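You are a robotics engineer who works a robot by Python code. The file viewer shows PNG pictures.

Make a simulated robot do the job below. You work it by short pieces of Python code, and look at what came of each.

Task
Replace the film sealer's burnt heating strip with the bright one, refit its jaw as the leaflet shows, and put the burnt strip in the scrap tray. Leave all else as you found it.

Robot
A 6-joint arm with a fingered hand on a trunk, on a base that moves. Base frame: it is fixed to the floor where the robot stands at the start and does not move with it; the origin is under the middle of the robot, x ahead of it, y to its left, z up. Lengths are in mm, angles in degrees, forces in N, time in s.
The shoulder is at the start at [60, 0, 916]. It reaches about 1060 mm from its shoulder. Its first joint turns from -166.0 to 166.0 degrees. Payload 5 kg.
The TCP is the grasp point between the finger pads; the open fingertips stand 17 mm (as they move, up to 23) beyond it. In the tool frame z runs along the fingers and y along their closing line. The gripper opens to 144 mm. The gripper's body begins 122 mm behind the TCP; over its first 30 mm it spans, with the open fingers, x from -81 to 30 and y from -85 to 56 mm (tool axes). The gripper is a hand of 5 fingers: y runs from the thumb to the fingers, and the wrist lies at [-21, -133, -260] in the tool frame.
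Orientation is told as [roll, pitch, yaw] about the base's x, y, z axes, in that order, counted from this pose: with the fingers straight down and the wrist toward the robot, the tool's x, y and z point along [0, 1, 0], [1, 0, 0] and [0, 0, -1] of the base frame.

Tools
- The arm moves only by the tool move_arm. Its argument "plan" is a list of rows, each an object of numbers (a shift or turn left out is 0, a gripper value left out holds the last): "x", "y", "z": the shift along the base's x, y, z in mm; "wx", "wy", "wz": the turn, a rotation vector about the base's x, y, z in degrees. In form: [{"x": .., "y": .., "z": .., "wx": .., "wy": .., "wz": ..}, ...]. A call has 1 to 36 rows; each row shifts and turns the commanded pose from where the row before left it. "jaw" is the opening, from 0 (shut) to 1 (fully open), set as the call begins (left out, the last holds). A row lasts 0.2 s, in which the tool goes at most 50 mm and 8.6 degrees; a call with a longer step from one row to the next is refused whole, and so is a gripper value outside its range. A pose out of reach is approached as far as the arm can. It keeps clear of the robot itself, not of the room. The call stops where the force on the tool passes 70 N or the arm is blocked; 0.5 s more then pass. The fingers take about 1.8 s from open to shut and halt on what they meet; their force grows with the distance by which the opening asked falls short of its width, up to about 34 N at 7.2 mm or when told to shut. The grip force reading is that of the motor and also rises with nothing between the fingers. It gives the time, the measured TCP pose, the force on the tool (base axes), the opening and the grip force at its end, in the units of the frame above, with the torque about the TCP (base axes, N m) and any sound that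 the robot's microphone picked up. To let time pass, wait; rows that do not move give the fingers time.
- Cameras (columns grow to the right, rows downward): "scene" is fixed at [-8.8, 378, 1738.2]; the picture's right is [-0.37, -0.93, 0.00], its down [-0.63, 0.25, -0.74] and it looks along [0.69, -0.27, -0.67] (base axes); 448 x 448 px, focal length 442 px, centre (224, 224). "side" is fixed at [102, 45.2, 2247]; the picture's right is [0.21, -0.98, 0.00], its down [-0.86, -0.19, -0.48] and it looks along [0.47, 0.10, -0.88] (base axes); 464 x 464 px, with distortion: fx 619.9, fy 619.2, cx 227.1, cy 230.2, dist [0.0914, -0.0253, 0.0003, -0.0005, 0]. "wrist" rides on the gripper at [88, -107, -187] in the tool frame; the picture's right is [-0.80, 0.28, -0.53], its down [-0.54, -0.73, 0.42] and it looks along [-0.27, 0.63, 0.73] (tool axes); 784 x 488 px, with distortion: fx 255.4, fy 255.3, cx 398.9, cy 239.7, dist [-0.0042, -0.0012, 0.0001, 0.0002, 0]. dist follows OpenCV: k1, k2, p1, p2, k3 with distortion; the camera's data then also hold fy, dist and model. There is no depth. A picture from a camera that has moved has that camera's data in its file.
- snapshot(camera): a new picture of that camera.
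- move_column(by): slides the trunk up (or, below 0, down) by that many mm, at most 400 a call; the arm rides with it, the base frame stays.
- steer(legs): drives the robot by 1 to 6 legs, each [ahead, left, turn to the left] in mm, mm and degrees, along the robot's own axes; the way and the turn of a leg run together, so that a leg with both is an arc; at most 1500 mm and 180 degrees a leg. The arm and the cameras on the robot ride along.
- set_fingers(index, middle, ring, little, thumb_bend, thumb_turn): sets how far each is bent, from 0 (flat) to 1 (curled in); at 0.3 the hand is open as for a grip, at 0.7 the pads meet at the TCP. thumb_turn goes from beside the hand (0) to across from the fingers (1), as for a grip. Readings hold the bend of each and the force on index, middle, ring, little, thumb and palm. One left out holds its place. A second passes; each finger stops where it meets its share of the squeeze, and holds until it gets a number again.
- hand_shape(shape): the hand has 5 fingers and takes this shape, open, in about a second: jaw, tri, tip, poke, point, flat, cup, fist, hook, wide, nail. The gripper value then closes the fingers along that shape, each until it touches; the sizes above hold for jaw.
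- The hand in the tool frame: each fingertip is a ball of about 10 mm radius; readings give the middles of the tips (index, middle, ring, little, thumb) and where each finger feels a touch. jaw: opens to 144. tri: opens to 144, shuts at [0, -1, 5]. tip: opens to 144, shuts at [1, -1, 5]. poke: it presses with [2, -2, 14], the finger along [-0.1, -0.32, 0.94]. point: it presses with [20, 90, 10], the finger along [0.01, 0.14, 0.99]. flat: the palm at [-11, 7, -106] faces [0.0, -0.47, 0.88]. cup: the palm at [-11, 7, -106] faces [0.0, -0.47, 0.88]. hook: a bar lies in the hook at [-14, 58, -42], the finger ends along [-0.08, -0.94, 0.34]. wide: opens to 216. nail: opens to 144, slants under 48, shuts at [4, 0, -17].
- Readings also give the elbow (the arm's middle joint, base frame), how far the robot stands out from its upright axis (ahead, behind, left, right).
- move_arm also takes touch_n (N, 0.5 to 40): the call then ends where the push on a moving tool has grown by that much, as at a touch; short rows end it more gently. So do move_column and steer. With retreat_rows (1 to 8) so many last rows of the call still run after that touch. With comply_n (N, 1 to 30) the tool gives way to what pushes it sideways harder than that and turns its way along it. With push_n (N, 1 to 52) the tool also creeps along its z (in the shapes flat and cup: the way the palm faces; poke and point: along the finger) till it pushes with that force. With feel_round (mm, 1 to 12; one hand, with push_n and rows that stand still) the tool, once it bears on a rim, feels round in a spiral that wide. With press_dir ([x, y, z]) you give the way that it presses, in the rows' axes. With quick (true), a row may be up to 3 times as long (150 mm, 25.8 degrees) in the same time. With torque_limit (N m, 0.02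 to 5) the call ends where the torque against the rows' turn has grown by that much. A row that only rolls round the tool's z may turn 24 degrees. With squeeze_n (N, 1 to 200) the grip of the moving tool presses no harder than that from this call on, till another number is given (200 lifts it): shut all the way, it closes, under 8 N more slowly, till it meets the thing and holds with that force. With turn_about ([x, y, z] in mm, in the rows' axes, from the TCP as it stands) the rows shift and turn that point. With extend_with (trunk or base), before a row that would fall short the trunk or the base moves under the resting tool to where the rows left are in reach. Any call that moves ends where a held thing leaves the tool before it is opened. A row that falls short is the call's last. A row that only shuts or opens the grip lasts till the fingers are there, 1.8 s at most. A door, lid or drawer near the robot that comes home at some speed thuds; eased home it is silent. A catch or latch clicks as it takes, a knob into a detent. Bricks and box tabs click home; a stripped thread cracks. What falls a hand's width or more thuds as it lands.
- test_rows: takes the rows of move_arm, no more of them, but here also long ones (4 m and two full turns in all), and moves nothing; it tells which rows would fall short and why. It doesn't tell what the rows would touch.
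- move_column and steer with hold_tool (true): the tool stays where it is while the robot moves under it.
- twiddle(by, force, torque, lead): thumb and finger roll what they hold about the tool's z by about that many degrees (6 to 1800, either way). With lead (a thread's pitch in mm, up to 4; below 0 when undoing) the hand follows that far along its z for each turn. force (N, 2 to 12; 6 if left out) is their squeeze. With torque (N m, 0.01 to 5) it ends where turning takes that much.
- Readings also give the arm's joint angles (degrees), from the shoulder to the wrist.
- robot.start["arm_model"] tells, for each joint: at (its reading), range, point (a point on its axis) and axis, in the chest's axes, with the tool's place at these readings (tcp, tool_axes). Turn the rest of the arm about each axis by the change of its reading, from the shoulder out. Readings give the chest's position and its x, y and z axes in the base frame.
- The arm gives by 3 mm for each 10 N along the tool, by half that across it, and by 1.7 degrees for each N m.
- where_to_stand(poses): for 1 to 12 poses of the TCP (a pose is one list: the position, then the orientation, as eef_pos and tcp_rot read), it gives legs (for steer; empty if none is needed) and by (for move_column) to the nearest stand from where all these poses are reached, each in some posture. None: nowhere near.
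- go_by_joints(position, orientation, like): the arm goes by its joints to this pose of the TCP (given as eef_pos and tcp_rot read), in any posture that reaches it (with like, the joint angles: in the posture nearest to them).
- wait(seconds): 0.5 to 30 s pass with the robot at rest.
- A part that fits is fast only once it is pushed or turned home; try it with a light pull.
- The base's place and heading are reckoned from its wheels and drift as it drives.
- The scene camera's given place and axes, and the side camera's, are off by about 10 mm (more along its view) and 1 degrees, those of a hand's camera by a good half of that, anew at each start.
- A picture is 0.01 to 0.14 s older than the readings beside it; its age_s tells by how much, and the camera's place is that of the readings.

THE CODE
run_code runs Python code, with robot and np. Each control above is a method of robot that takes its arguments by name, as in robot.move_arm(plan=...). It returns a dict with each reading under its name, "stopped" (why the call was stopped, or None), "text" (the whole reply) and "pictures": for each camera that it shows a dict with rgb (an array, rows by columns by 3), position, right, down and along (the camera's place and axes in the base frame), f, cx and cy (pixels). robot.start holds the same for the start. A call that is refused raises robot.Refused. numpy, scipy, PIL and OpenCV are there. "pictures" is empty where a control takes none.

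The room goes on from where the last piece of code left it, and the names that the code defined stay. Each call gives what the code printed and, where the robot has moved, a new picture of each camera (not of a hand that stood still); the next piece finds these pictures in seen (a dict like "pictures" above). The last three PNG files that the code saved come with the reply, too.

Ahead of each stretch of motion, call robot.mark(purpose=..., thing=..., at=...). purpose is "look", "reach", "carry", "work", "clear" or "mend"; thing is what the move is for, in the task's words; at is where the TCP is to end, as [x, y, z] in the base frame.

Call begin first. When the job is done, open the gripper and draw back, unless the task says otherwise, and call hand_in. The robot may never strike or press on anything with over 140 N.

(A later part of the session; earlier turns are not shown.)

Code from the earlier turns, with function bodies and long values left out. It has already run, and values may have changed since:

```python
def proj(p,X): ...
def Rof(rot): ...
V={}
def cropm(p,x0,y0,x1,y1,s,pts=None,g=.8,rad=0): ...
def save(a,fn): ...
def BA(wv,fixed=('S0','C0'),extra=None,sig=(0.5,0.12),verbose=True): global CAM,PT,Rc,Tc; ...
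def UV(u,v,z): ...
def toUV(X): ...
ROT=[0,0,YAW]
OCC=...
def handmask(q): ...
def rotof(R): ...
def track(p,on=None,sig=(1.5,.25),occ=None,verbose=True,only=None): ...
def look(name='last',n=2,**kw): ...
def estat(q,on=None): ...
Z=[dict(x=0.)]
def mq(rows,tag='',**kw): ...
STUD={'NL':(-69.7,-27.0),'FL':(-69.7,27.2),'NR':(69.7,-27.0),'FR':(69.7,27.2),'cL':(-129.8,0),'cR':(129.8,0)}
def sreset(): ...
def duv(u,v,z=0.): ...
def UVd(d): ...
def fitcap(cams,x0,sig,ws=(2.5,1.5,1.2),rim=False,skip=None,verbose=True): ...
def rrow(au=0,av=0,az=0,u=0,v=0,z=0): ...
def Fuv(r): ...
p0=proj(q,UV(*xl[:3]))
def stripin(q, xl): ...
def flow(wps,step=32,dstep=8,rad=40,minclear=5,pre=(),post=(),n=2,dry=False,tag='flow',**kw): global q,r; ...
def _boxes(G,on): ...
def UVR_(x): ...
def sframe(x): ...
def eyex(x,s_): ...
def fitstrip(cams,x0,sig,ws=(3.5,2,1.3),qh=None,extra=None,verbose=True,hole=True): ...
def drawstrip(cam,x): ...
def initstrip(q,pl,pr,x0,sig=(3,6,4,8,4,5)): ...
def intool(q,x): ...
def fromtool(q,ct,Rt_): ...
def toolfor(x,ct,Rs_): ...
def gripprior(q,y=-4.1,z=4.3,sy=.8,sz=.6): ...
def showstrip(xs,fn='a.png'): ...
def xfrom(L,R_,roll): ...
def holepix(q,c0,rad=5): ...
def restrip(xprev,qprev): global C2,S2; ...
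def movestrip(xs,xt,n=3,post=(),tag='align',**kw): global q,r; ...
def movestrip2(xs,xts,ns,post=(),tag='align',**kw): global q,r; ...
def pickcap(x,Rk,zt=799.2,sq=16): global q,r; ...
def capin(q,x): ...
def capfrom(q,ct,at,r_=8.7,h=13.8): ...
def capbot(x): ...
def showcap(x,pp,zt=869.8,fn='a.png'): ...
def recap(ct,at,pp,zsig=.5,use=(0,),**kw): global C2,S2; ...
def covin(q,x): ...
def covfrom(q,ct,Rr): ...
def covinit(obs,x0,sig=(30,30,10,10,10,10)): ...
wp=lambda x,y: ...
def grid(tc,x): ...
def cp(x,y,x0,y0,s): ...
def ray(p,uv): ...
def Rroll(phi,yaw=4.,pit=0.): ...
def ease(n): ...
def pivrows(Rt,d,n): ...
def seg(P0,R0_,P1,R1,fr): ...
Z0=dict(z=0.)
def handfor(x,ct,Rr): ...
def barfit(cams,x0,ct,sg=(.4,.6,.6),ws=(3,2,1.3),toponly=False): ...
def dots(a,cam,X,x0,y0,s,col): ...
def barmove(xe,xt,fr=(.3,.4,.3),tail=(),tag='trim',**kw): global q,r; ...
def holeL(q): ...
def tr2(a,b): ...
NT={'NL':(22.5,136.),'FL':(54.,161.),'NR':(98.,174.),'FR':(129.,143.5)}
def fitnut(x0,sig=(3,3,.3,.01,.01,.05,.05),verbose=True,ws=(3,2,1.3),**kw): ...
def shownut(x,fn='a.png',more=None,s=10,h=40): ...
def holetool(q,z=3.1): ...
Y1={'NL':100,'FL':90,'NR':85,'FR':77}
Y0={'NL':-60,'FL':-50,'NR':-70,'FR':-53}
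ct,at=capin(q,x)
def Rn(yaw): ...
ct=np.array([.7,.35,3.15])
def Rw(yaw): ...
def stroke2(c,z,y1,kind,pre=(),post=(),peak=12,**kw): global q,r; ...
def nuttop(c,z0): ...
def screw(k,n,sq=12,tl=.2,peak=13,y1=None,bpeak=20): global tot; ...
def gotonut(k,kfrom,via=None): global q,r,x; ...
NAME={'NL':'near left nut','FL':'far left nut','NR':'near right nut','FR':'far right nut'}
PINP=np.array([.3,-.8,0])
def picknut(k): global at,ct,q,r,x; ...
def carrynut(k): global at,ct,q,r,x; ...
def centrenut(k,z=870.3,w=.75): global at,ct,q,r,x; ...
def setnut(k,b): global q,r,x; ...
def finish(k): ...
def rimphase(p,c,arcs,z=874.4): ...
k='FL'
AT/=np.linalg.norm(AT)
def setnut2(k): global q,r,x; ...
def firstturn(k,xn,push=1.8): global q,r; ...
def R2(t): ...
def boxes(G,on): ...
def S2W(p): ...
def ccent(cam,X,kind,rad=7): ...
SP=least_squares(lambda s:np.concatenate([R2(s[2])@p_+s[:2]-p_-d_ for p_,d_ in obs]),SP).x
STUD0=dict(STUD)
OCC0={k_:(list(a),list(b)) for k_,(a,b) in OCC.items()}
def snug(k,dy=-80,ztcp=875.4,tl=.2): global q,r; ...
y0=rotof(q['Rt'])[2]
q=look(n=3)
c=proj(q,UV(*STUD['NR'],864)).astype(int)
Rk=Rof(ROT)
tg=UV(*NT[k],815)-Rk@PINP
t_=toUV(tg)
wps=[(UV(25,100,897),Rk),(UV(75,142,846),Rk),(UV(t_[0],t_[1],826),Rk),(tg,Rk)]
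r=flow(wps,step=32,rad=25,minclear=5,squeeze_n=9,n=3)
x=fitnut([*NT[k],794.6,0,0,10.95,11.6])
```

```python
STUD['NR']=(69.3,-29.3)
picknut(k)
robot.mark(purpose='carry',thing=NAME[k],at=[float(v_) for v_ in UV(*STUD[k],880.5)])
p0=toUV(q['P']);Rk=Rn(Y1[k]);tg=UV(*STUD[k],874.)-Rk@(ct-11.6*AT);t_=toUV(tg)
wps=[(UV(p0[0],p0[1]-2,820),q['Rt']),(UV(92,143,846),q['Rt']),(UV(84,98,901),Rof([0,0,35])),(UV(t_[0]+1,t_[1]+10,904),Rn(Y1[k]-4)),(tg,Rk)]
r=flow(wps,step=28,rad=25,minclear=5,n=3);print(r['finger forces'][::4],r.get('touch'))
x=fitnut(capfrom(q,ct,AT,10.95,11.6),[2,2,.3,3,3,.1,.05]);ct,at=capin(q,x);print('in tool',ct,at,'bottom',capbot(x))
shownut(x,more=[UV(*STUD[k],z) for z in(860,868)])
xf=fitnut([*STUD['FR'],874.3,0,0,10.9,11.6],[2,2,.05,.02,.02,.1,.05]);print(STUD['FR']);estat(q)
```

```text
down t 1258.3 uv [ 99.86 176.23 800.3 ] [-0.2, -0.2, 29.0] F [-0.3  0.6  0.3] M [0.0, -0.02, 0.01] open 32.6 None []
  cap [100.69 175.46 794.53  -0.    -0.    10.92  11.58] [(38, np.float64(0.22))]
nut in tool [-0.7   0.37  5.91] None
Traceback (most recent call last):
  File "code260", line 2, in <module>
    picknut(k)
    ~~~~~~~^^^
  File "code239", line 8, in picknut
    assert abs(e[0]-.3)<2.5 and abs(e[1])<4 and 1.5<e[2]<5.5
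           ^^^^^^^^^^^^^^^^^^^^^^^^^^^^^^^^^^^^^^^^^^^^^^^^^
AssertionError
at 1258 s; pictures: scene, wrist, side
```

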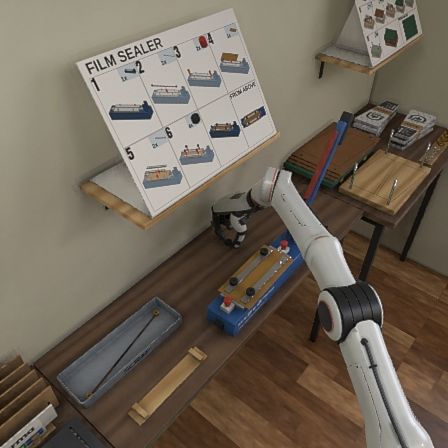

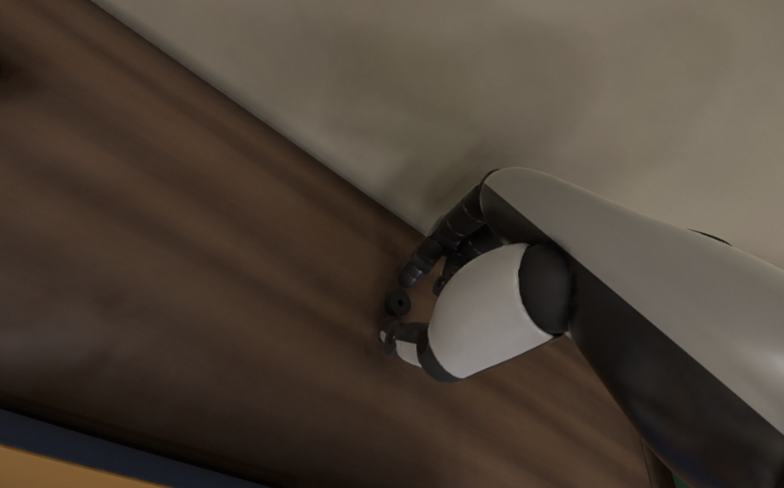

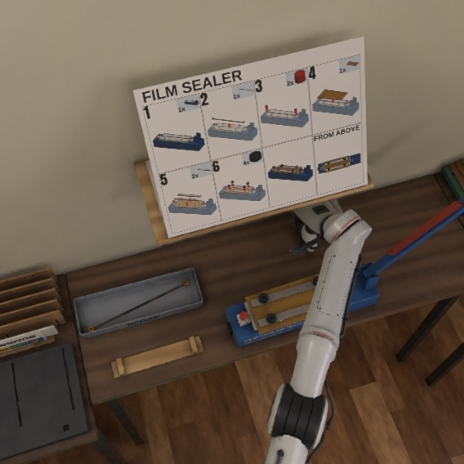

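```python
r=mq([duv(.4,0,-1.),dict(z=-.8),dict(z=-.5)],'down',touch_n=2.2);q=look(n=2);print(r.get('touch'))
r=mq(Z*4,'shut',jaw=0,squeeze_n=9);q=look(n=2,verbose=False);print(toUV(q['P']),r['finger forces'][::4],r.get('touch'),r['fingertips'][::4])
x=fitnut(capfrom(q,np.array([.3,-.8,3.1]),[0,0,-1.],10.9,11.6),[2,2,.1,.01,.01,.05,.05]);ct=capin(q,x)[0];print('nut in tool',ct)
assert min(r['finger forces'][::4])>3 and abs(ct[0])<2.5
robot.mark(purpose='carry',thing=NAME[k],at=[float(v_) for v_ in UV(*STUD[k],880.5)])
p0=toUV(q['P']);Rk=Rn(Y1[k]);tg=UV(*STUD[k],874.5)-Rk@(ct-11.6*AT);t_=toUV(tg)
wps=[(UV(p0[0],p0[1]-2,820),q['Rt']),(UV(92,143,846),q['Rt']),(UV(84,98,901),Rof([0,0,35])),(UV(t_[0]+1,t_[1]+10,904),Rn(Y1[k]-4)),(tg,Rk)]
r=flow(wps,step=28,rad=25,minclear=5,n=3);print(r['finger forces'][::4],r.get('touch'))
x=fitnut(capfrom(q,ct,AT,10.95,11.6),[2,2,.3,3,3,.1,.05]);ct,at=capin(q,x);print('in tool',ct,at,'bottom',capbot(x))
shownut(x,more=[UV(*STUD[k],z) for z in(860,868)])
estat(q)
```

```text
down t 1259.2 uv [ 98.17 175.46 797.2 ] [-0.2, -0.3, 29.0] F [-0.3  0.1  1.7] M [-0.03, -0.01, -0.02] open 32.6 None []
  track uv [ 98.35 175.19 798.64] rot [-0.26 -0.32 29.11] vs read [-0.15 -0.3   1.44] n 26 mad 0.04 out 0.04
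[[4.3, 28.5, 18.0], None, None, None, [5.1, -31.3, 17.8]]
shut t 1260.5 uv [ 98.61 175.44 797.2 ] [-0.2, -0.3, 29.0] F [ 0.54 -0.07  2.27] M [0.02, -0.08, -0.03] open 18.7 None []
[ 98.76 175.3  798.55] [9.9, 7.6] [[0.7, 13.0, 9.1], None, None, None, [2.4, -10.7, 4.3]] [[0.6, 18.3, 6.5], [1.1, -19.9, 4.2]]
  cap [ 98.85 175.26 795.44   0.35  -0.26  10.88  11.59] [(28, np.float64(0.16))]
nut in tool [-0.07 -0.06  3.11]
rows 17 clear {'shelf': 15, 'leaf': 37, 'wall': 30, 'jaw': 29}
flow t 1264.2 uv [ 70.68 -28.75 887.3 ] [0.4, -4.6, 85.1] F [ 0.4  0.4 -0.4] M [0.04, 0.04, -0.01] open 18.4 None []
  track uv [ 71.25 -29.21 888.98] rot [ 0.37 -4.55 85.23] vs read [-0.13 -0.72  1.68] n 284 mad 0.13 out 0.01
      err uv [ 1.83  0.27 -0.23]
[7.2, 7.3] [[-0.3, 11.1, 5.5], None, None, None, [1.9, -10.9, 4.6]]
  cap [ 69.77 -28.45 885.85  -2.32  -0.49  10.9   11.59] [(29, np.float64(0.15))]
in tool [0.18 1.4  3.25] [-0.02  0.11 -0.99] bottom [ 69.87 -28.92 874.27]
('base', 0, 0, 0) 56 0.07 0.13 | ('base', 0, 1, 1) 4 0.43 0.06 | ('base', 1, 0, 1) 7 0.1 0.09 | ('base', 2, 0, 0) 8 0.03 0.09 | ('cover', 0, 0, 0) 34 -0.17 0.21 | ('cover', 0, 1, 1) 10 -0.03 0.08 | ('cover', 1, 0, 1) 15 0.11 0.49 | ('jaw', 0, 1, 1) 1 0.42 0.0 | ('jaw', 1, 0, 1) 8 -0.33 0.16 | ('rest', 0, 0, 0) 17 0.18 0.16 | ('rest', 0, 1, 1) 16 0.13 0.07 | ('rest', 1, 1, 0) 1 1.52 0.0 | ('table', 0, 0, 0) 39 -0.08 0.32 | ('table', 0, 1, 1) 25 -0.03 0.14 | ('termL', 0, 0, 0) 1 0.0 0.0 | ('termL', 2, 0, 0) 1 0.29 0.0 | ('termR', 0, 0, 0) 3 -0.31 0.06 | ('tray', 0, 1, 1) 30 0.02 0.11 | ('tray', 1, 0, 1) 8 -0.21 0.11 |
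at 1264 s; pictures: scene, wrist, side, a.png
```

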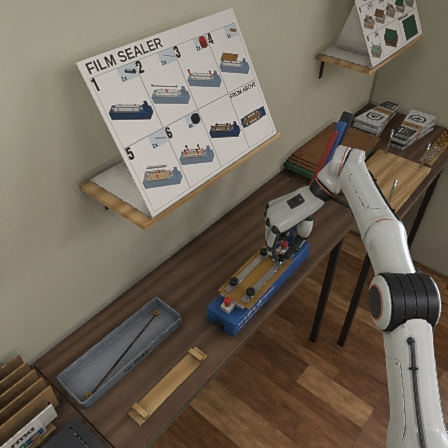

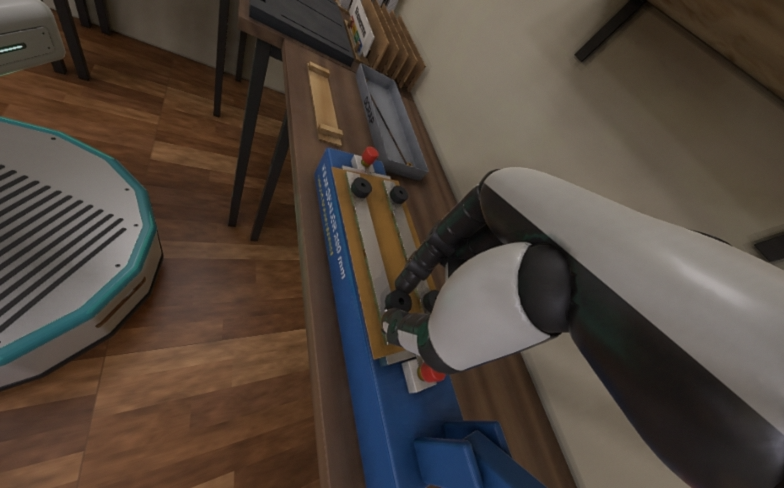

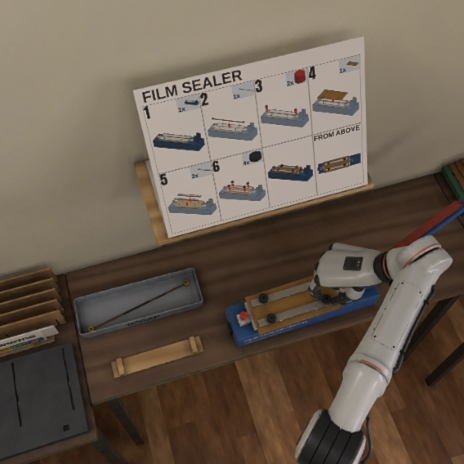

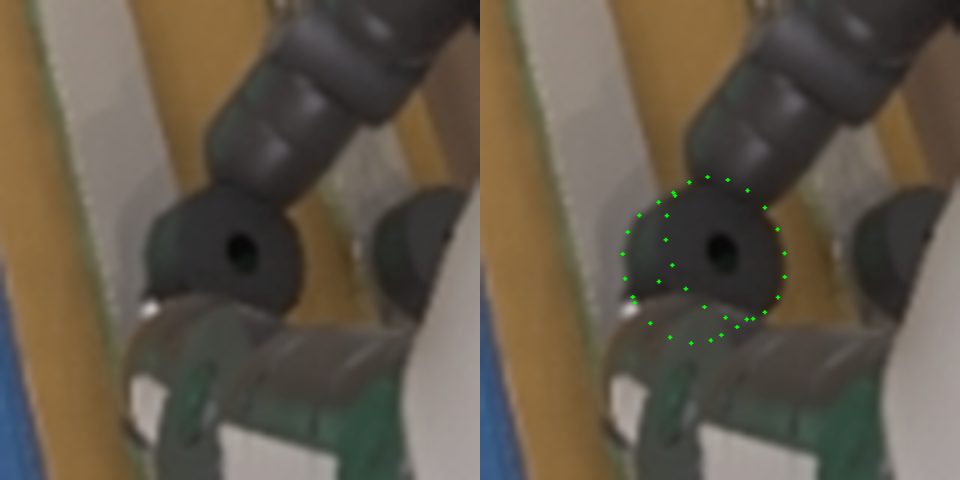

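```python
STUD['NR']=(69.2,-29.45);setnut2(k);STUD['NR']=(69.3,-29.2)
```

```text
bottom [ 69.89 -29.02 871.66] shift [-0.69 -0.43]
down t 1265.6 uv [ 69.19 -29.17 885.5 ] [0.5, -4.6, 85.1] F [-0.3  0.1  0.5] M [0.01, -0.04, 0.0] open 19.2 stopped in row 4: the force on the tool changed by as much as was asked; the commanded pose now lies on the row's line, as far along as the tool got ["stopped in row 4: the force on the tool changed by as much as was asked; the commanded pose now lies on the row's line, as far along as the tool got"]
  cap [ 67.69 -28.68 883.31  -3.    -1.3   10.93  11.59] [(29, np.float64(0.11))]
in tool [0.47 1.92 3.36] [-0.02  0.13 -0.99] [[0.2, 10.2, 5.6], None, None, None, [2.9, -10.6, 4.6]]
at 1266 s; pictures: scene, wrist, side, a.png
```

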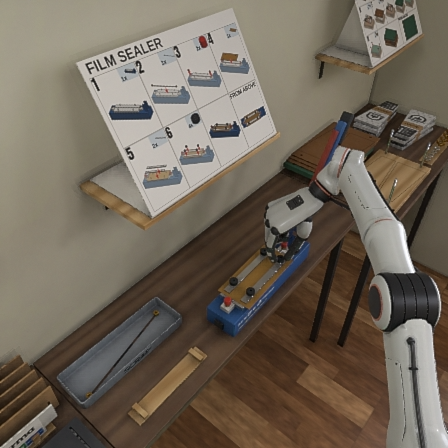

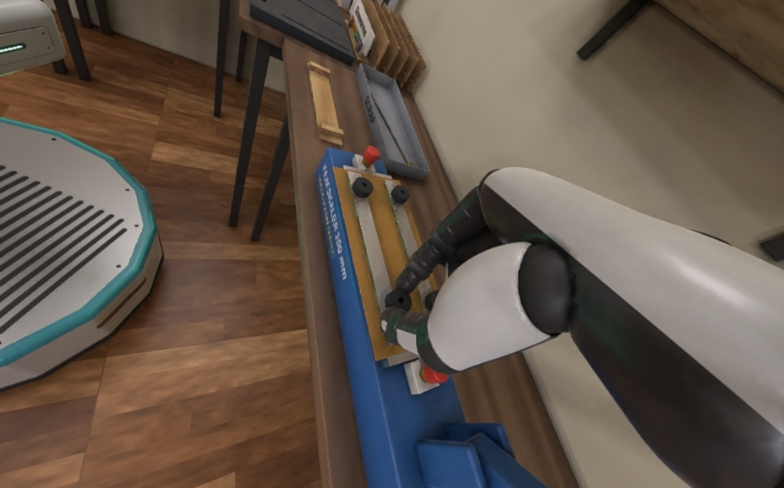

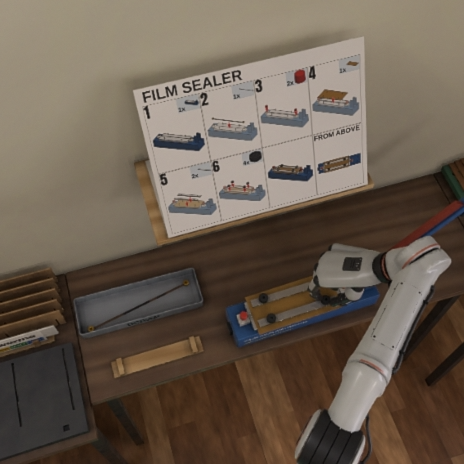

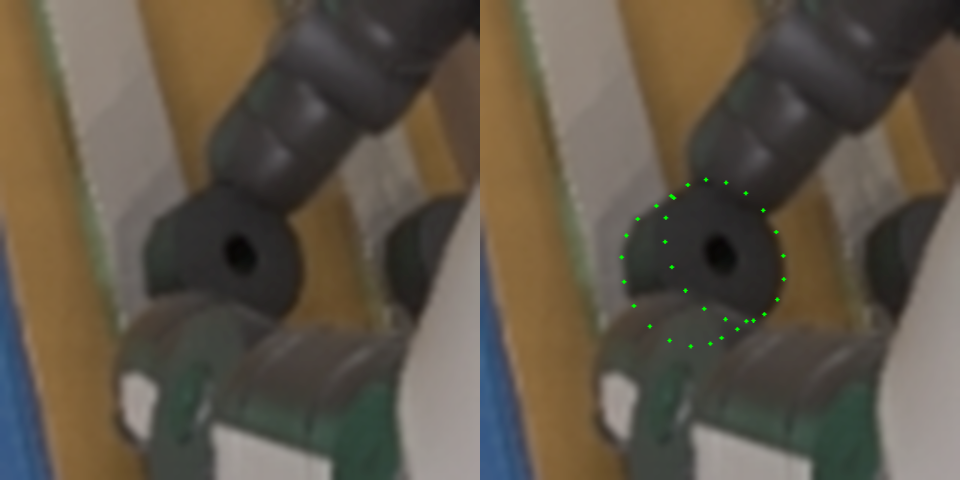

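```python
ct,at=capin(q,x);bw=q['P']+q['Rt']@(ct-14.2*at);b=toUV(bw);print(b)
d=np.array(STUD[k])-b[:2]
r=mq([rrow(.8,.2,0,d[0]*.4,d[1]*.4,1.),rrow(1.,.2,0,d[0]*.6,d[1]*.6,0),Z0],'centre',turn_about=[float(v_) for v_ in bw-q['P']]);q=look(n=3,verbose=False)
x=fitnut(capfrom(q,ct,at,10.95,11.6),[1,1,.3,2,2,.1,.05]);ct,at=capin(q,x);b=toUV(q['P']+q['Rt']@(ct-14.2*at));print('bottom',b,r.get('touch'))
d=np.array(STUD[k])-b[:2];assert np.linalg.norm(d)<1.5
r=mq([duv(*d*.7,-.3)]+[dict(z=-1.2)]*7,'down',touch_n=2.2);q=look(n=3,verbose=False)
x=fitnut(capfrom(q,ct,at,10.95,11.6),[1,1,1,2,2,.1,.05]);print('in tool',*capin(q,x),r.get('touch'));shownut(x)
```

```text
[ 68.01 -29.42 869.13]
centre t 1266.4 uv [ 70.95 -29.7  885.5 ] [-0.9, -6.1, 85.3] F [ 0.1  0.2 -0.9] M [-0.03, -0.02, 0.0] open 19.6 None []
  cap [ 69.94 -28.75 883.82  -1.97  -1.12  10.91  11.59] [(28, np.float64(0.16))]
bottom [ 70.22 -29.23 869.63] [[-0.6, 11.2, 4.5], None, None, None, [2.9, -9.5, 4.0]]
down t 1267.8 uv [ 71.19 -28.46 885.5 ] [-0.9, -6.0, 85.3] F [-0.4  0.2  0.8] M [-0.03, 0.01, 0.02] open 19.6 stopped in row 4: the force on the tool changed by as much as was asked; the commanded pose now lies on the row's line, as far along as the tool got ["stopped in row 4: the force on the tool changed by as much as was asked; the commanded pose now lies on the row's line, as far along as the tool got"]
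  cap [ 68.96 -28.61 883.08  -2.28  -1.72  10.92  11.6 ] [(28, np.float64(0.11))]
in tool [-0.02  2.1   3.39] [-0.03  0.15 -0.99] [[1.3, 10.9, 4.9], None, None, None, [3.3, -9.7, 4.1]]
at 1268 s; pictures: scene, wrist, side, a.png
```

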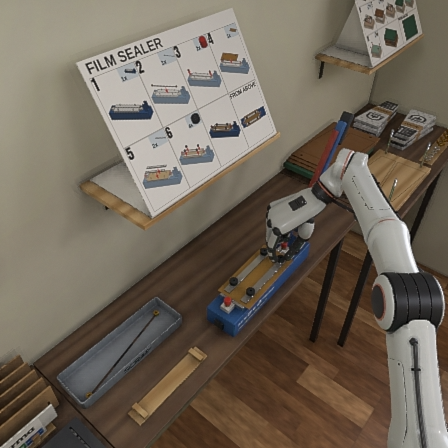

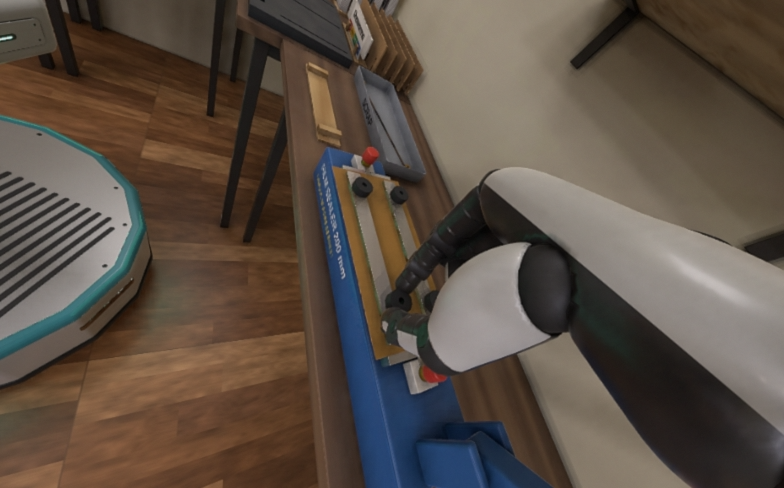

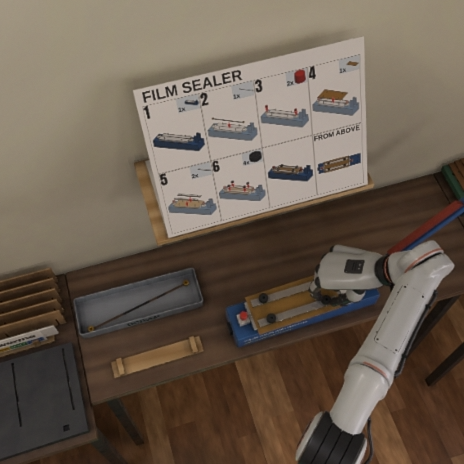

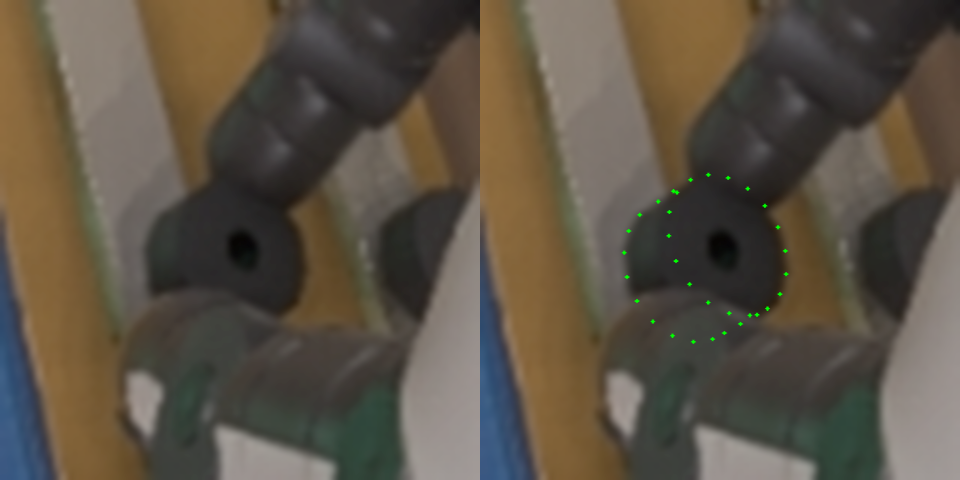

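```python
r=mq([Z0,duv(.2,0),duv(.2,0),duv(.2,0),duv(.2,0)]+Z*4,'press',push_n=2.5,press_dir=[0,0,-1]);q=look(n=3,verbose=False)
print(toUV(q['P']),Fuv(r),r['finger forces'][::4],r.get('touch'))
x=fitnut(capfrom(q,ct,AT,10.95,11.6),[1,1,1,2,2,.1,.05]);print('in tool',*capin(q,x));shownut(x)
```

```text
press t 1269.7 uv [ 68.88 -30.94 884.4 ] [-0.9, -6.0, 85.3] F [-0.33  0.42  1.94] M [0.02, -0.02, -0.04] open 19.1 None []
[ 70.86 -30.74 885.92] [-0.53 -0.08  1.94] [8.6, 8.1] [[0.4, 10.7, 5.3], None, None, None, [1.7, -9.7, 4.1]]
  cap [ 68.94 -29.14 882.86   0.96  -0.32  10.92  11.6 ] [(28, np.float64(0.19))]
in tool [-0.2   2.16  3.31] [ 0.   0.1 -1. ]
at 1270 s; pictures: scene, wrist, side, a.png
```

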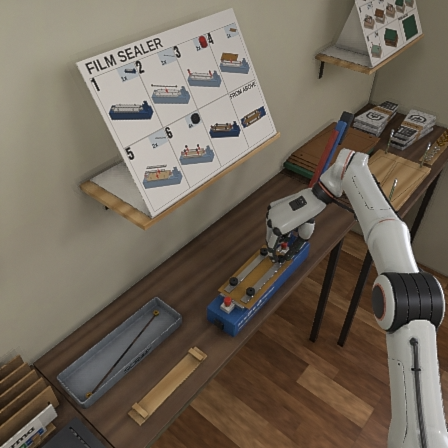

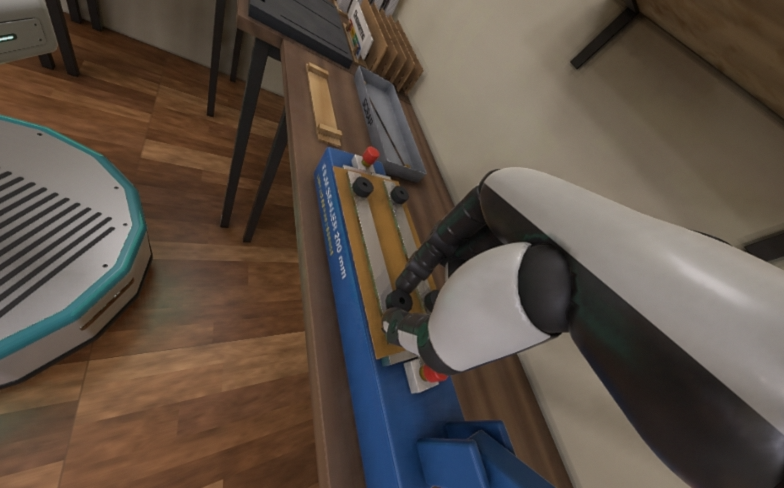

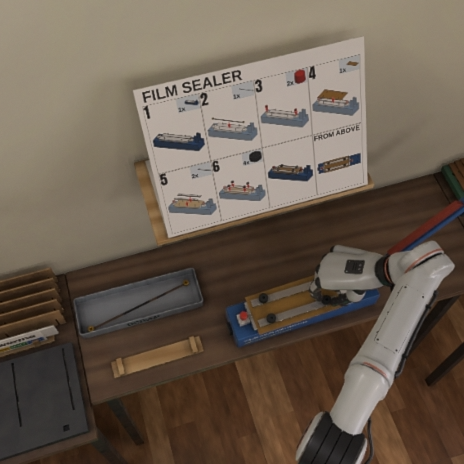

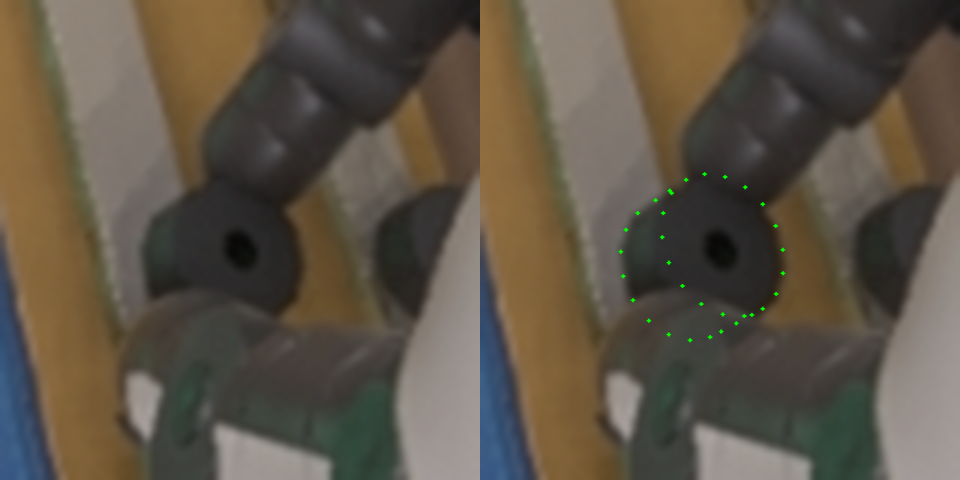

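```python
q=look(n=5)
res_={}
for k_ in('NL','FL','FR'):
    sk=(lambda cam,uv:uv[0]>431-(uv[1]-305)*.38) if k_=='FR' else None
    xx=fitnut([*STUD[k_],874.3,0,0,10.9,11.6],[2,2,.05,.02,.02,.02,.05],skip=sk,ws=(2,1.5,1.2));res_[k_]=xx[:2]
    if k_=='FR': shownut(xx,'b.png')
print(res_,res_['FR']+res_['NL']-res_['FL'])
p=CAM['NRv']
for k_ in('NL','FR'): print(fitcap([p],[*STUD[k_],874.3,0,0,10.9,11.6],[2,2,.05,.02,.02,.02,.05],skip=(lambda cam,uv:uv[1]<372) if k_=='FR' else None))
SPn=SP.copy();SP=np.zeros(3)
for nm in('T1','W2','W1'):
    p=track(V[nm],occ=OCC0 if False else None,verbose=False)
    for k_ in('NL','FL','NR','FR'):
        c=proj(p,UV(*STUD0[k_],874.3))
        if 20<c[0]<760 and 20<c[1]<470 and (not handmask(p)[int(c[1]),int(c[0])]):
            xx=fitcap([p],[*STUD0[k_],874.3,0,0,10.9,11.6],[2,2,.05,.02,.02,.02,.05],verbose=False);print(nm,k_,xx[:2])
SP=SPn
```

```text
track uv [ 70.85 -30.73 885.92] rot [-0.9  -5.96 85.36] vs read [ 1.15 -1.62  1.52] n 271 mad 0.12 out 0.02
  cap [-70.51 -31.89 874.3   -0.    -0.    10.9   11.58] [(48, np.float64(0.38))]
  cap [-72.11  22.83 874.3   -0.    -0.    10.9   11.58] [(49, np.float64(0.36))]
  cap [ 69.55  26.1  874.3    0.    -0.    10.9   11.6 ] [(21, np.float64(0.24))]
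{'NL': array([-70.51, -31.89]), 'FL': array([-72.11,  22.83]), 'FR': array([69.55, 26.1 ])} [ 71.15 -28.63]
  cap [-69.95 -32.17 874.3   -0.    -0.    10.91  11.6 ] [(49, np.float64(0.22))]
[-69.95 -32.17 874.3   -0.    -0.    10.91  11.6 ]
  cap [ 68.78  25.39 874.3   -0.     0.    10.9   11.59] [(25, np.float64(0.43))]
[ 68.78  25.39 874.3   -0.     0.    10.9   11.59]
T1 FR [70.43 28.07]
W1 NL [-69.58 -26.53]
W1 FL [-69.66  27.45]
at 1270 s; pictures: b.png
```

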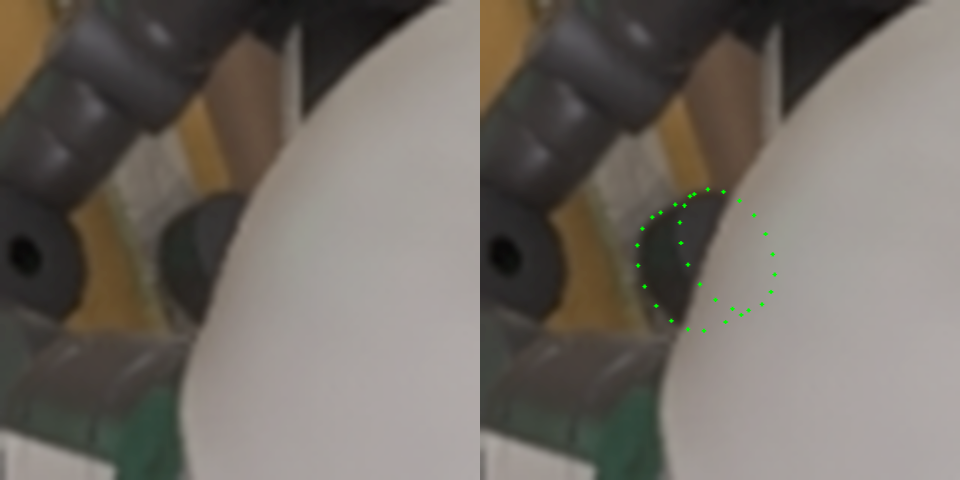

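```python
STUD['NR']=(70.3,-28.8)
ct,at=capin(q,x);b=toUV(q['P']+q['Rt']@(ct-14.2*at));d=np.array(STUD[k])-b[:2];print(b,d)
r=mq([duv(0,0,1.6),duv(d[0]*.35,d[1]*.5,.2),Z0],'ease');q=look(n=3,verbose=False)
x=fitnut(capfrom(q,ct,at,10.95,11.6),[1,1,.3,1,1,.1,.05]);ct,at=capin(q,x);b=toUV(q['P']+q['Rt']@(ct-14.2*at));d=np.array(STUD[k])-b[:2];print('bottom',b,d)
assert np.linalg.norm(d)<1.6
r=mq([duv(*d*.8,-.2)]+[dict(z=-1.2)]*8,'down',touch_n=2.5);q=look(n=3,verbose=False)
x=fitnut(capfrom(q,ct,at,10.95,11.6),[1,1,1,2,2,.1,.05]);print('in tool',*capin(q,x),r.get('touch'));shownut(x)
```

```text
[ 69.01 -28.9  868.66] [1.29 0.1 ]
ease t 1270.4 uv [ 71.71 -29.78 886.4 ] [-0.8, -6.0, 85.3] F [ 0.8 -0.1  0.2] M [-0.03, 0.0, -0.05] open 19.1 None []
  cap [ 70.99 -29.68 883.85   0.63  -0.39  10.91  11.59] [(30, np.float64(0.17))]
bottom [ 71.09 -29.52 869.65] [-0.79  0.72]
down t 1271.8 uv [ 71.43 -30.08 883.9 ] [-0.9, -6.0, 85.3] F [ 0.5 -1.1  1.1] M [-0.03, 0.02, -0.01] open 19.2 stopped in row 5: the force on the tool changed by as much as was asked; the commanded pose now lies on the row's line, as far along as the tool got ["stopped in row 5: the force on the tool changed by as much as was asked; the commanded pose now lies on the row's line, as far along as the tool got"]
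  cap [ 70.04 -28.54 882.59   0.15  -1.2   10.92  11.59] [(29, np.float64(0.14))]
in tool [-0.24  1.86  3.43] [-0.    0.12 -0.99] [[0.0, 10.8, 5.1], None, None, None, [2.4, -10.4, 4.6]]
at 1272 s; pictures: scene, wrist, side, a.png
```

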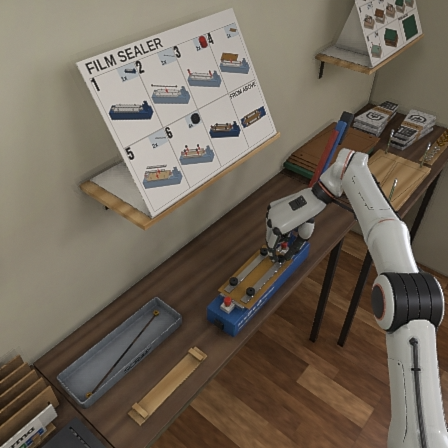

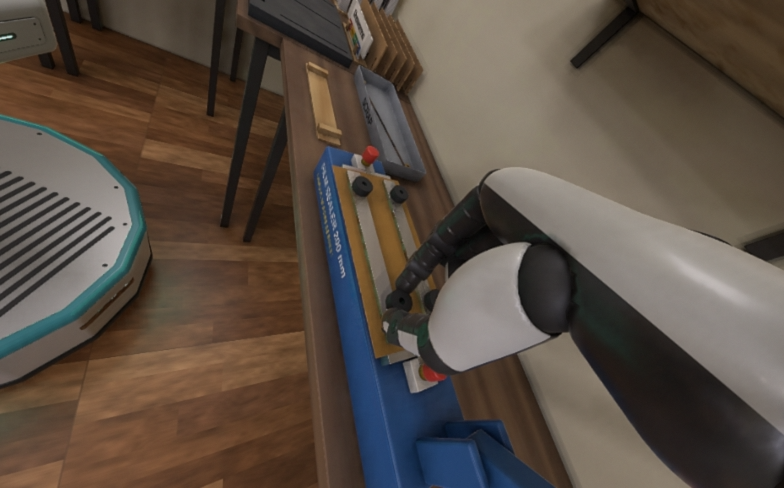

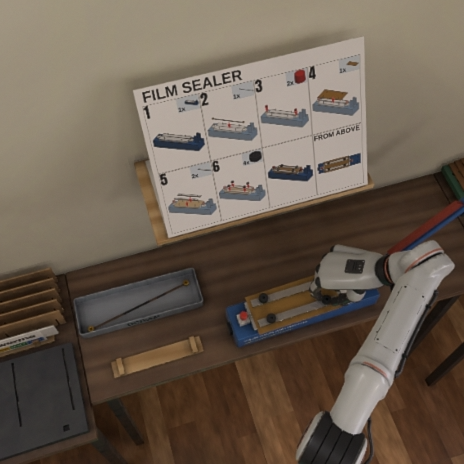

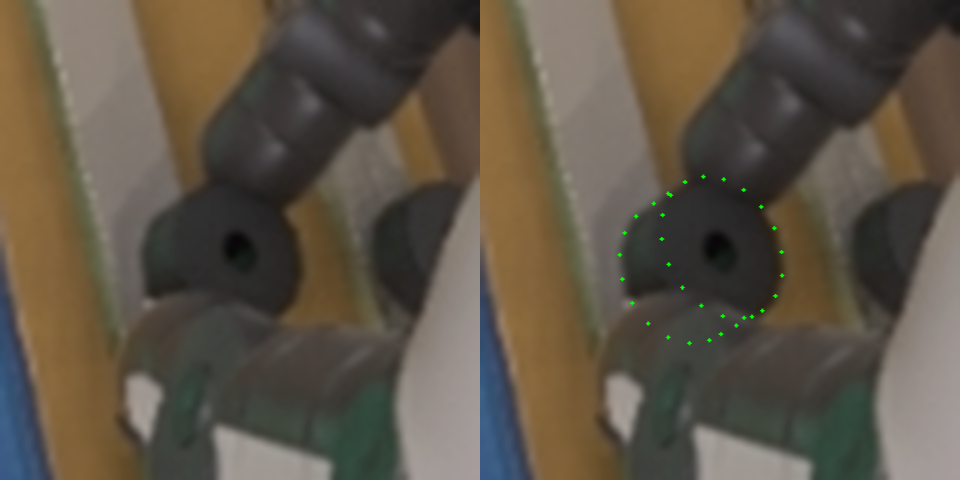

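```python
r=mq([Z0,duv(.2,-.05),duv(.2,-.05),duv(.2,-.05)]+Z*5,'press',push_n=4,press_dir=[0,0,-1]);q=look(n=3,verbose=False)
print(toUV(q['P']),Fuv(r),r['moment'],r['finger forces'][::4],r.get('touch'))
x=fitnut(capfrom(q,ct,at,10.95,11.6),[1,1,1,2,2,.1,.05]);print('in tool',*capin(q,x));shownut(x)
```

```text
press t 1273.8 uv [ 72.   -28.45 882.5 ] [-0.9, -6.0, 85.3] F [-0.33 -1.03  3.96] M [-0.01, 0.01, 0.01] open 19.2 None []
[ 72.28 -29.51 884.87] [ 0.74 -0.79  3.96] [-0.01, 0.01, 0.01] [8.1, 8.7] [[0.2, 10.6, 4.7], None, None, None, [2.2, -9.8, 3.5]]
  cap [ 70.53 -27.95 881.76  -0.09  -0.6   10.92  11.59] [(29, np.float64(0.19))]
in tool [-0.26  1.98  3.34] [-0.01  0.11 -0.99]
at 1274 s; pictures: scene, wrist, side, a.png
```

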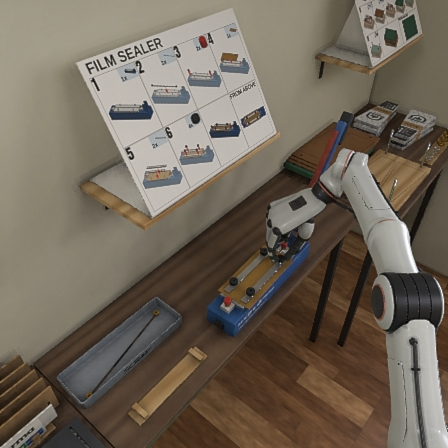

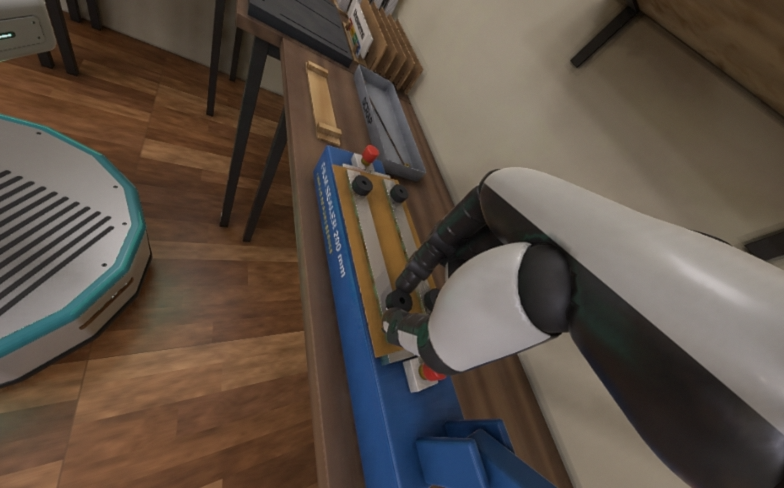

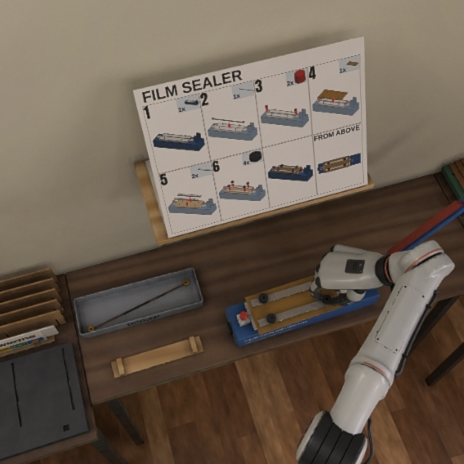

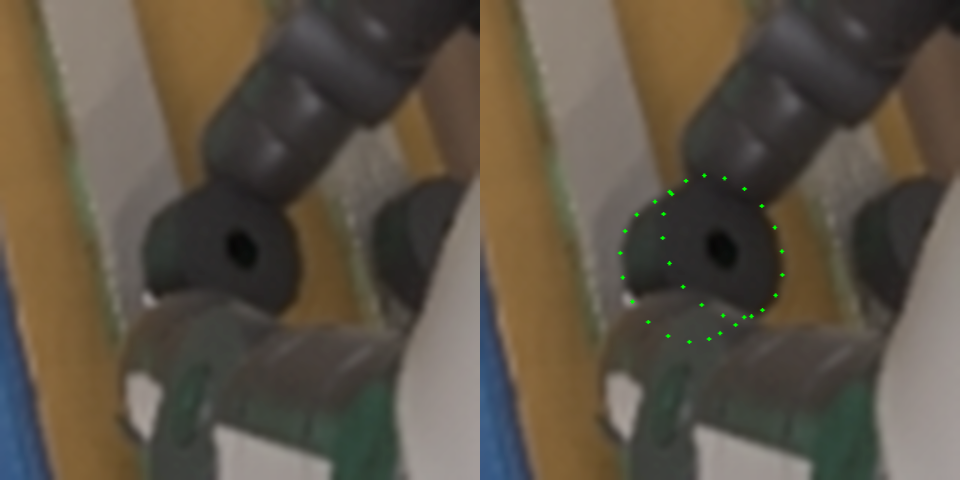

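```python
r=mq([Z0]+[duv(.15,-.25)]*4+Z*4,'press',push_n=4,press_dir=[0,0,-1]);q=look(n=3,verbose=False)
print(toUV(q['P']),Fuv(r),r['moment'],r['finger forces'][::4],r.get('touch'))
x=fitnut(capfrom(q,ct,at,10.95,11.6),[1,1,1,2,2,.1,.05]);print('in tool',*capin(q,x));shownut(x)
```

```text
press t 1275.8 uv [ 70.51 -30.48 878.4 ] [-0.9, -6.0, 85.3] F [1.98 1.12 3.32] M [-0.05, 0.01, -0.03] open 20.6 None []
[ 72.78 -30.59 879.74] [-0.01  2.27  3.32] [-0.05, 0.01, -0.03] [8.9, 7.9] [[0.0, 11.7, 5.1], None, None, None, [2.5, -10.0, 4.0]]
  cap [ 70.74 -28.44 877.12   0.33  -1.42  10.91  11.59] [(30, np.float64(0.15))]
in tool [-0.6   2.61  2.91] [ 0.    0.12 -0.99]
at 1276 s; pictures: scene, wrist, side, a.png
```

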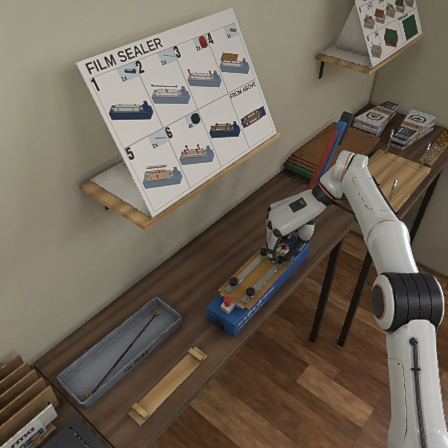

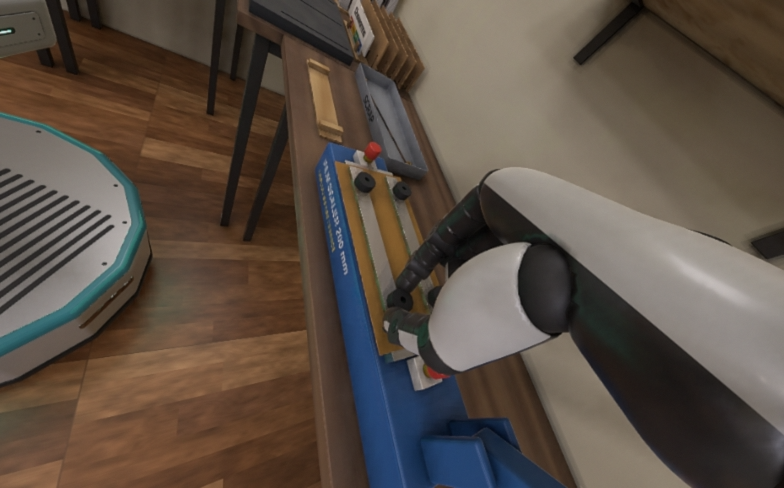

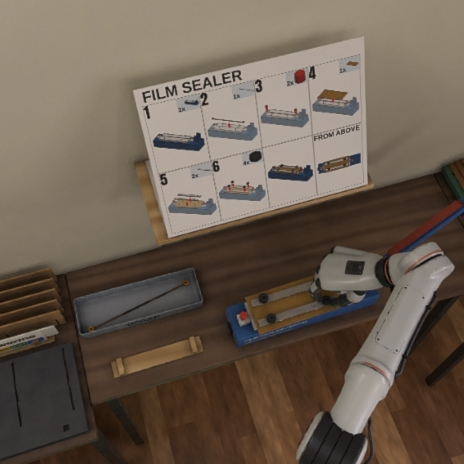

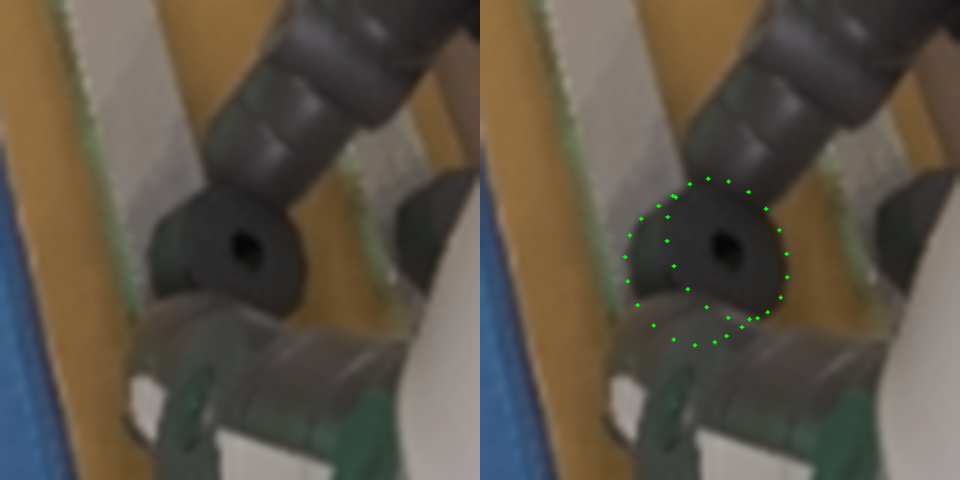

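```python
xn=toUV(q['P']+q['Rt']@np.array([-.15,1.6,8.]));print(xn)
STUD['NR']=(xn[0],xn[1]+.7)
robot.mark(purpose='work',thing=NAME[k],at=[float(v_) for v_ in UV(*STUD[k],878)])
firstturn(k,xn)
print(toUV(q['P']),rotof(q['Rt']));estat(q);print()
x=fitnut([*STUD[k],877.2,0,0,10.9,11.6],[2,2,.2,2,2,.1,.05]);print('in tool',*capin(q,x));shownut(x)
```

```text
[ 70.93 -29.   871.95]
screw t 1280.2 uv [ 68.6  -28.38 878.8 ] [-0.8, -6.1, -69.6] F [-1.1 -2.1  1.9] M [0.01, -0.01, 0.03] open 18.7 None []
[8.2, 6.8] [[-0.7, 11.9, 5.6], None, None, None, [1.5, -11.2, 6.0]] [ 1.29 -1.99  1.9 ]
[ 68.68 -28.35 878.84] [ -1.14  -5.92 -69.54]
('base', 0, 0, 1) 9 -0.11 0.04 | ('base', 0, 1, 0) 44 -0.08 0.05 | ('base', 1, 1, 1) 3 -0.01 0.03 | ('base', 2, 1, 1) 7 0.03 0.31 | ('cover', 0, 0, 1) 13 0.26 0.15 | ('cover', 0, 1, 0) 25 0.21 0.39 | ('cover', 1, 1, 1) 11 0.11 0.12 | ('jaw', 1, 1, 1) 10 -0.53 0.34 | ('jaw', 2, 1, 1) 1 0.02 0.0 | ('table', 0, 1, 1) 20 0.01 0.15 | ('termR', 0, 1, 0) 2 1.22 0.03 | ('termR', 2, 1, 1) 1 -0.63 0.0 | 
  cap [ 70.59 -29.03 877.18  -0.04   1.21  10.84  11.59] [(24, np.float64(0.22))]
in tool [-0.34  1.81  1.86] [-0.02  0.12 -0.99]
at 1280 s; pictures: scene, wrist, side, a.png
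```

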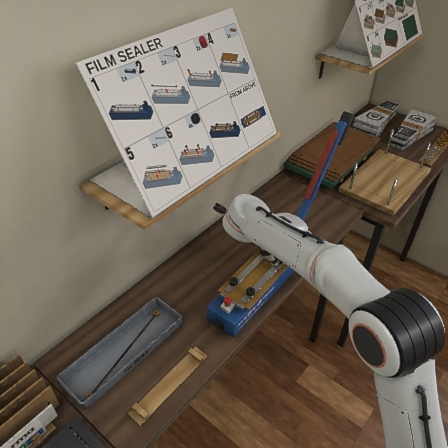

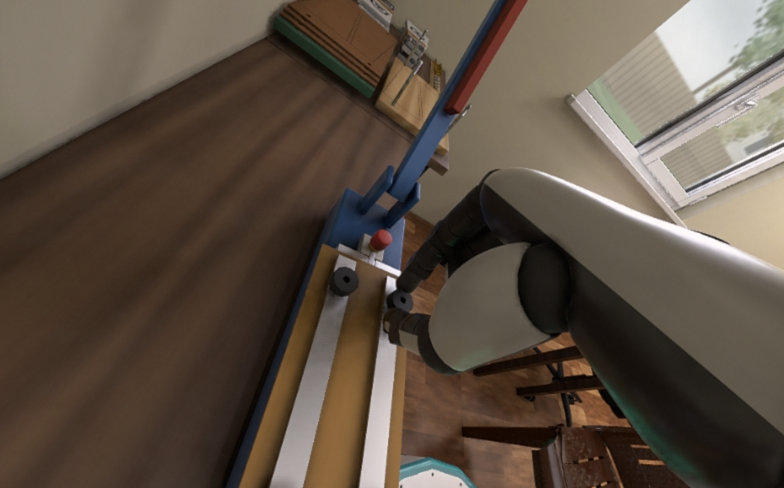

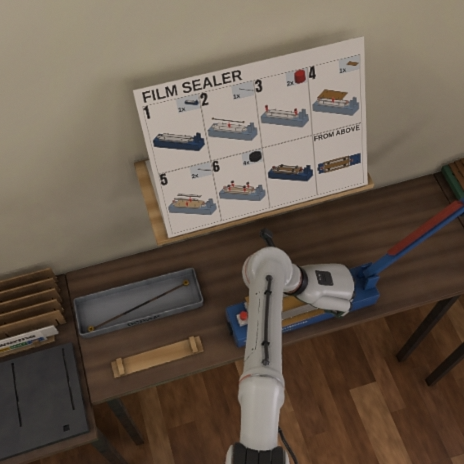

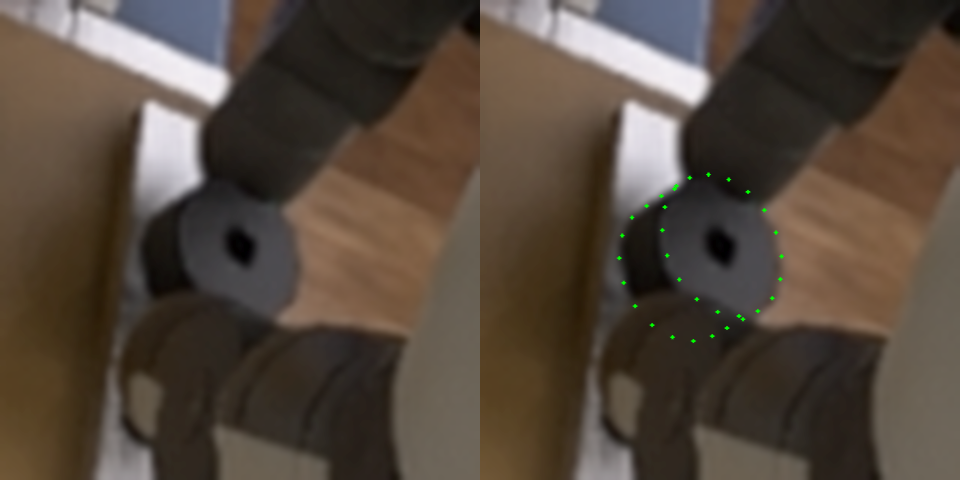

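```python
STUD['NR']=(70.6,-28.8);LEAN=1.;PINW=np.array([.4,-1.1,3.])
tot=Y1[k]-Y0[k];sreset()
print(screw(k,4,sq=11))
```

```text
back t 1284.7 z 878.6 err [ 0.8  0.1 -0.5] F [ 0.1  0.3 -0.1] Mz 0.01 f [0.0, 0.0] 
screw t 1289.8 z 877.8 err [-0.7  0.5 -1. ] F [ 2.5 -0.7  0. ] Mz 0.03 f [10.5, 7.7] 
   top open 877.43 at 155, shut 877.35 at 309 [[1.3, 10.1, 5.7], [-0.3, -12.5, 4.4]]
back t 1294.2 z 878.8 err [ 0.4 -0.7  0. ] F [ 0.1  0.3 -0.7] Mz -0.04 f [0.0, 0.0] 
screw t 1299.5 z 877.6 err [-0.2  0.2 -0.9] F [ 0.6 -2.   0.8] Mz 0.03 f [9.5, 9.1] 
   top open 877.08 at 309, shut 877.07 at 464 [[3.4, 10.5, 6.1], [0.1, -11.9, 3.4]]
back t 1304.0 z 877.8 err [-0.1 -0.  -0.7] F [0.9 0.1 0.5] Mz -0.02 f [0.0, 0.0] 
screw t 1309.3 z 877.2 err [ 0.2  0.6 -1. ] F [-0.1 -4.3 -1. ] Mz 0.07 f [7.9, 9.7] 
   top open 876.77 at 464, shut 876.73 at 619 [[-1.2, 9.9, 5.0], [1.7, -14.0, 5.4]]
back t 1313.7 z 877.7 err [-0.2  0.1 -0.5] F [0.5 0.2 0.8] Mz 0.0 f [0.0, 0.1] 
screw t 1319.0 z 877.5 err [ 0.2  0.4 -0.5] F [ 1.2 -1.1 -2.8] Mz 0.01 f [10.4, 8.6] 
   top open 876.51 at 619, shut 876.08 at 773 [[1.1, 10.5, 6.5], [0.1, -11.4, 3.2]]
None
at 1319 s; pictures: scene, wrist, side
```

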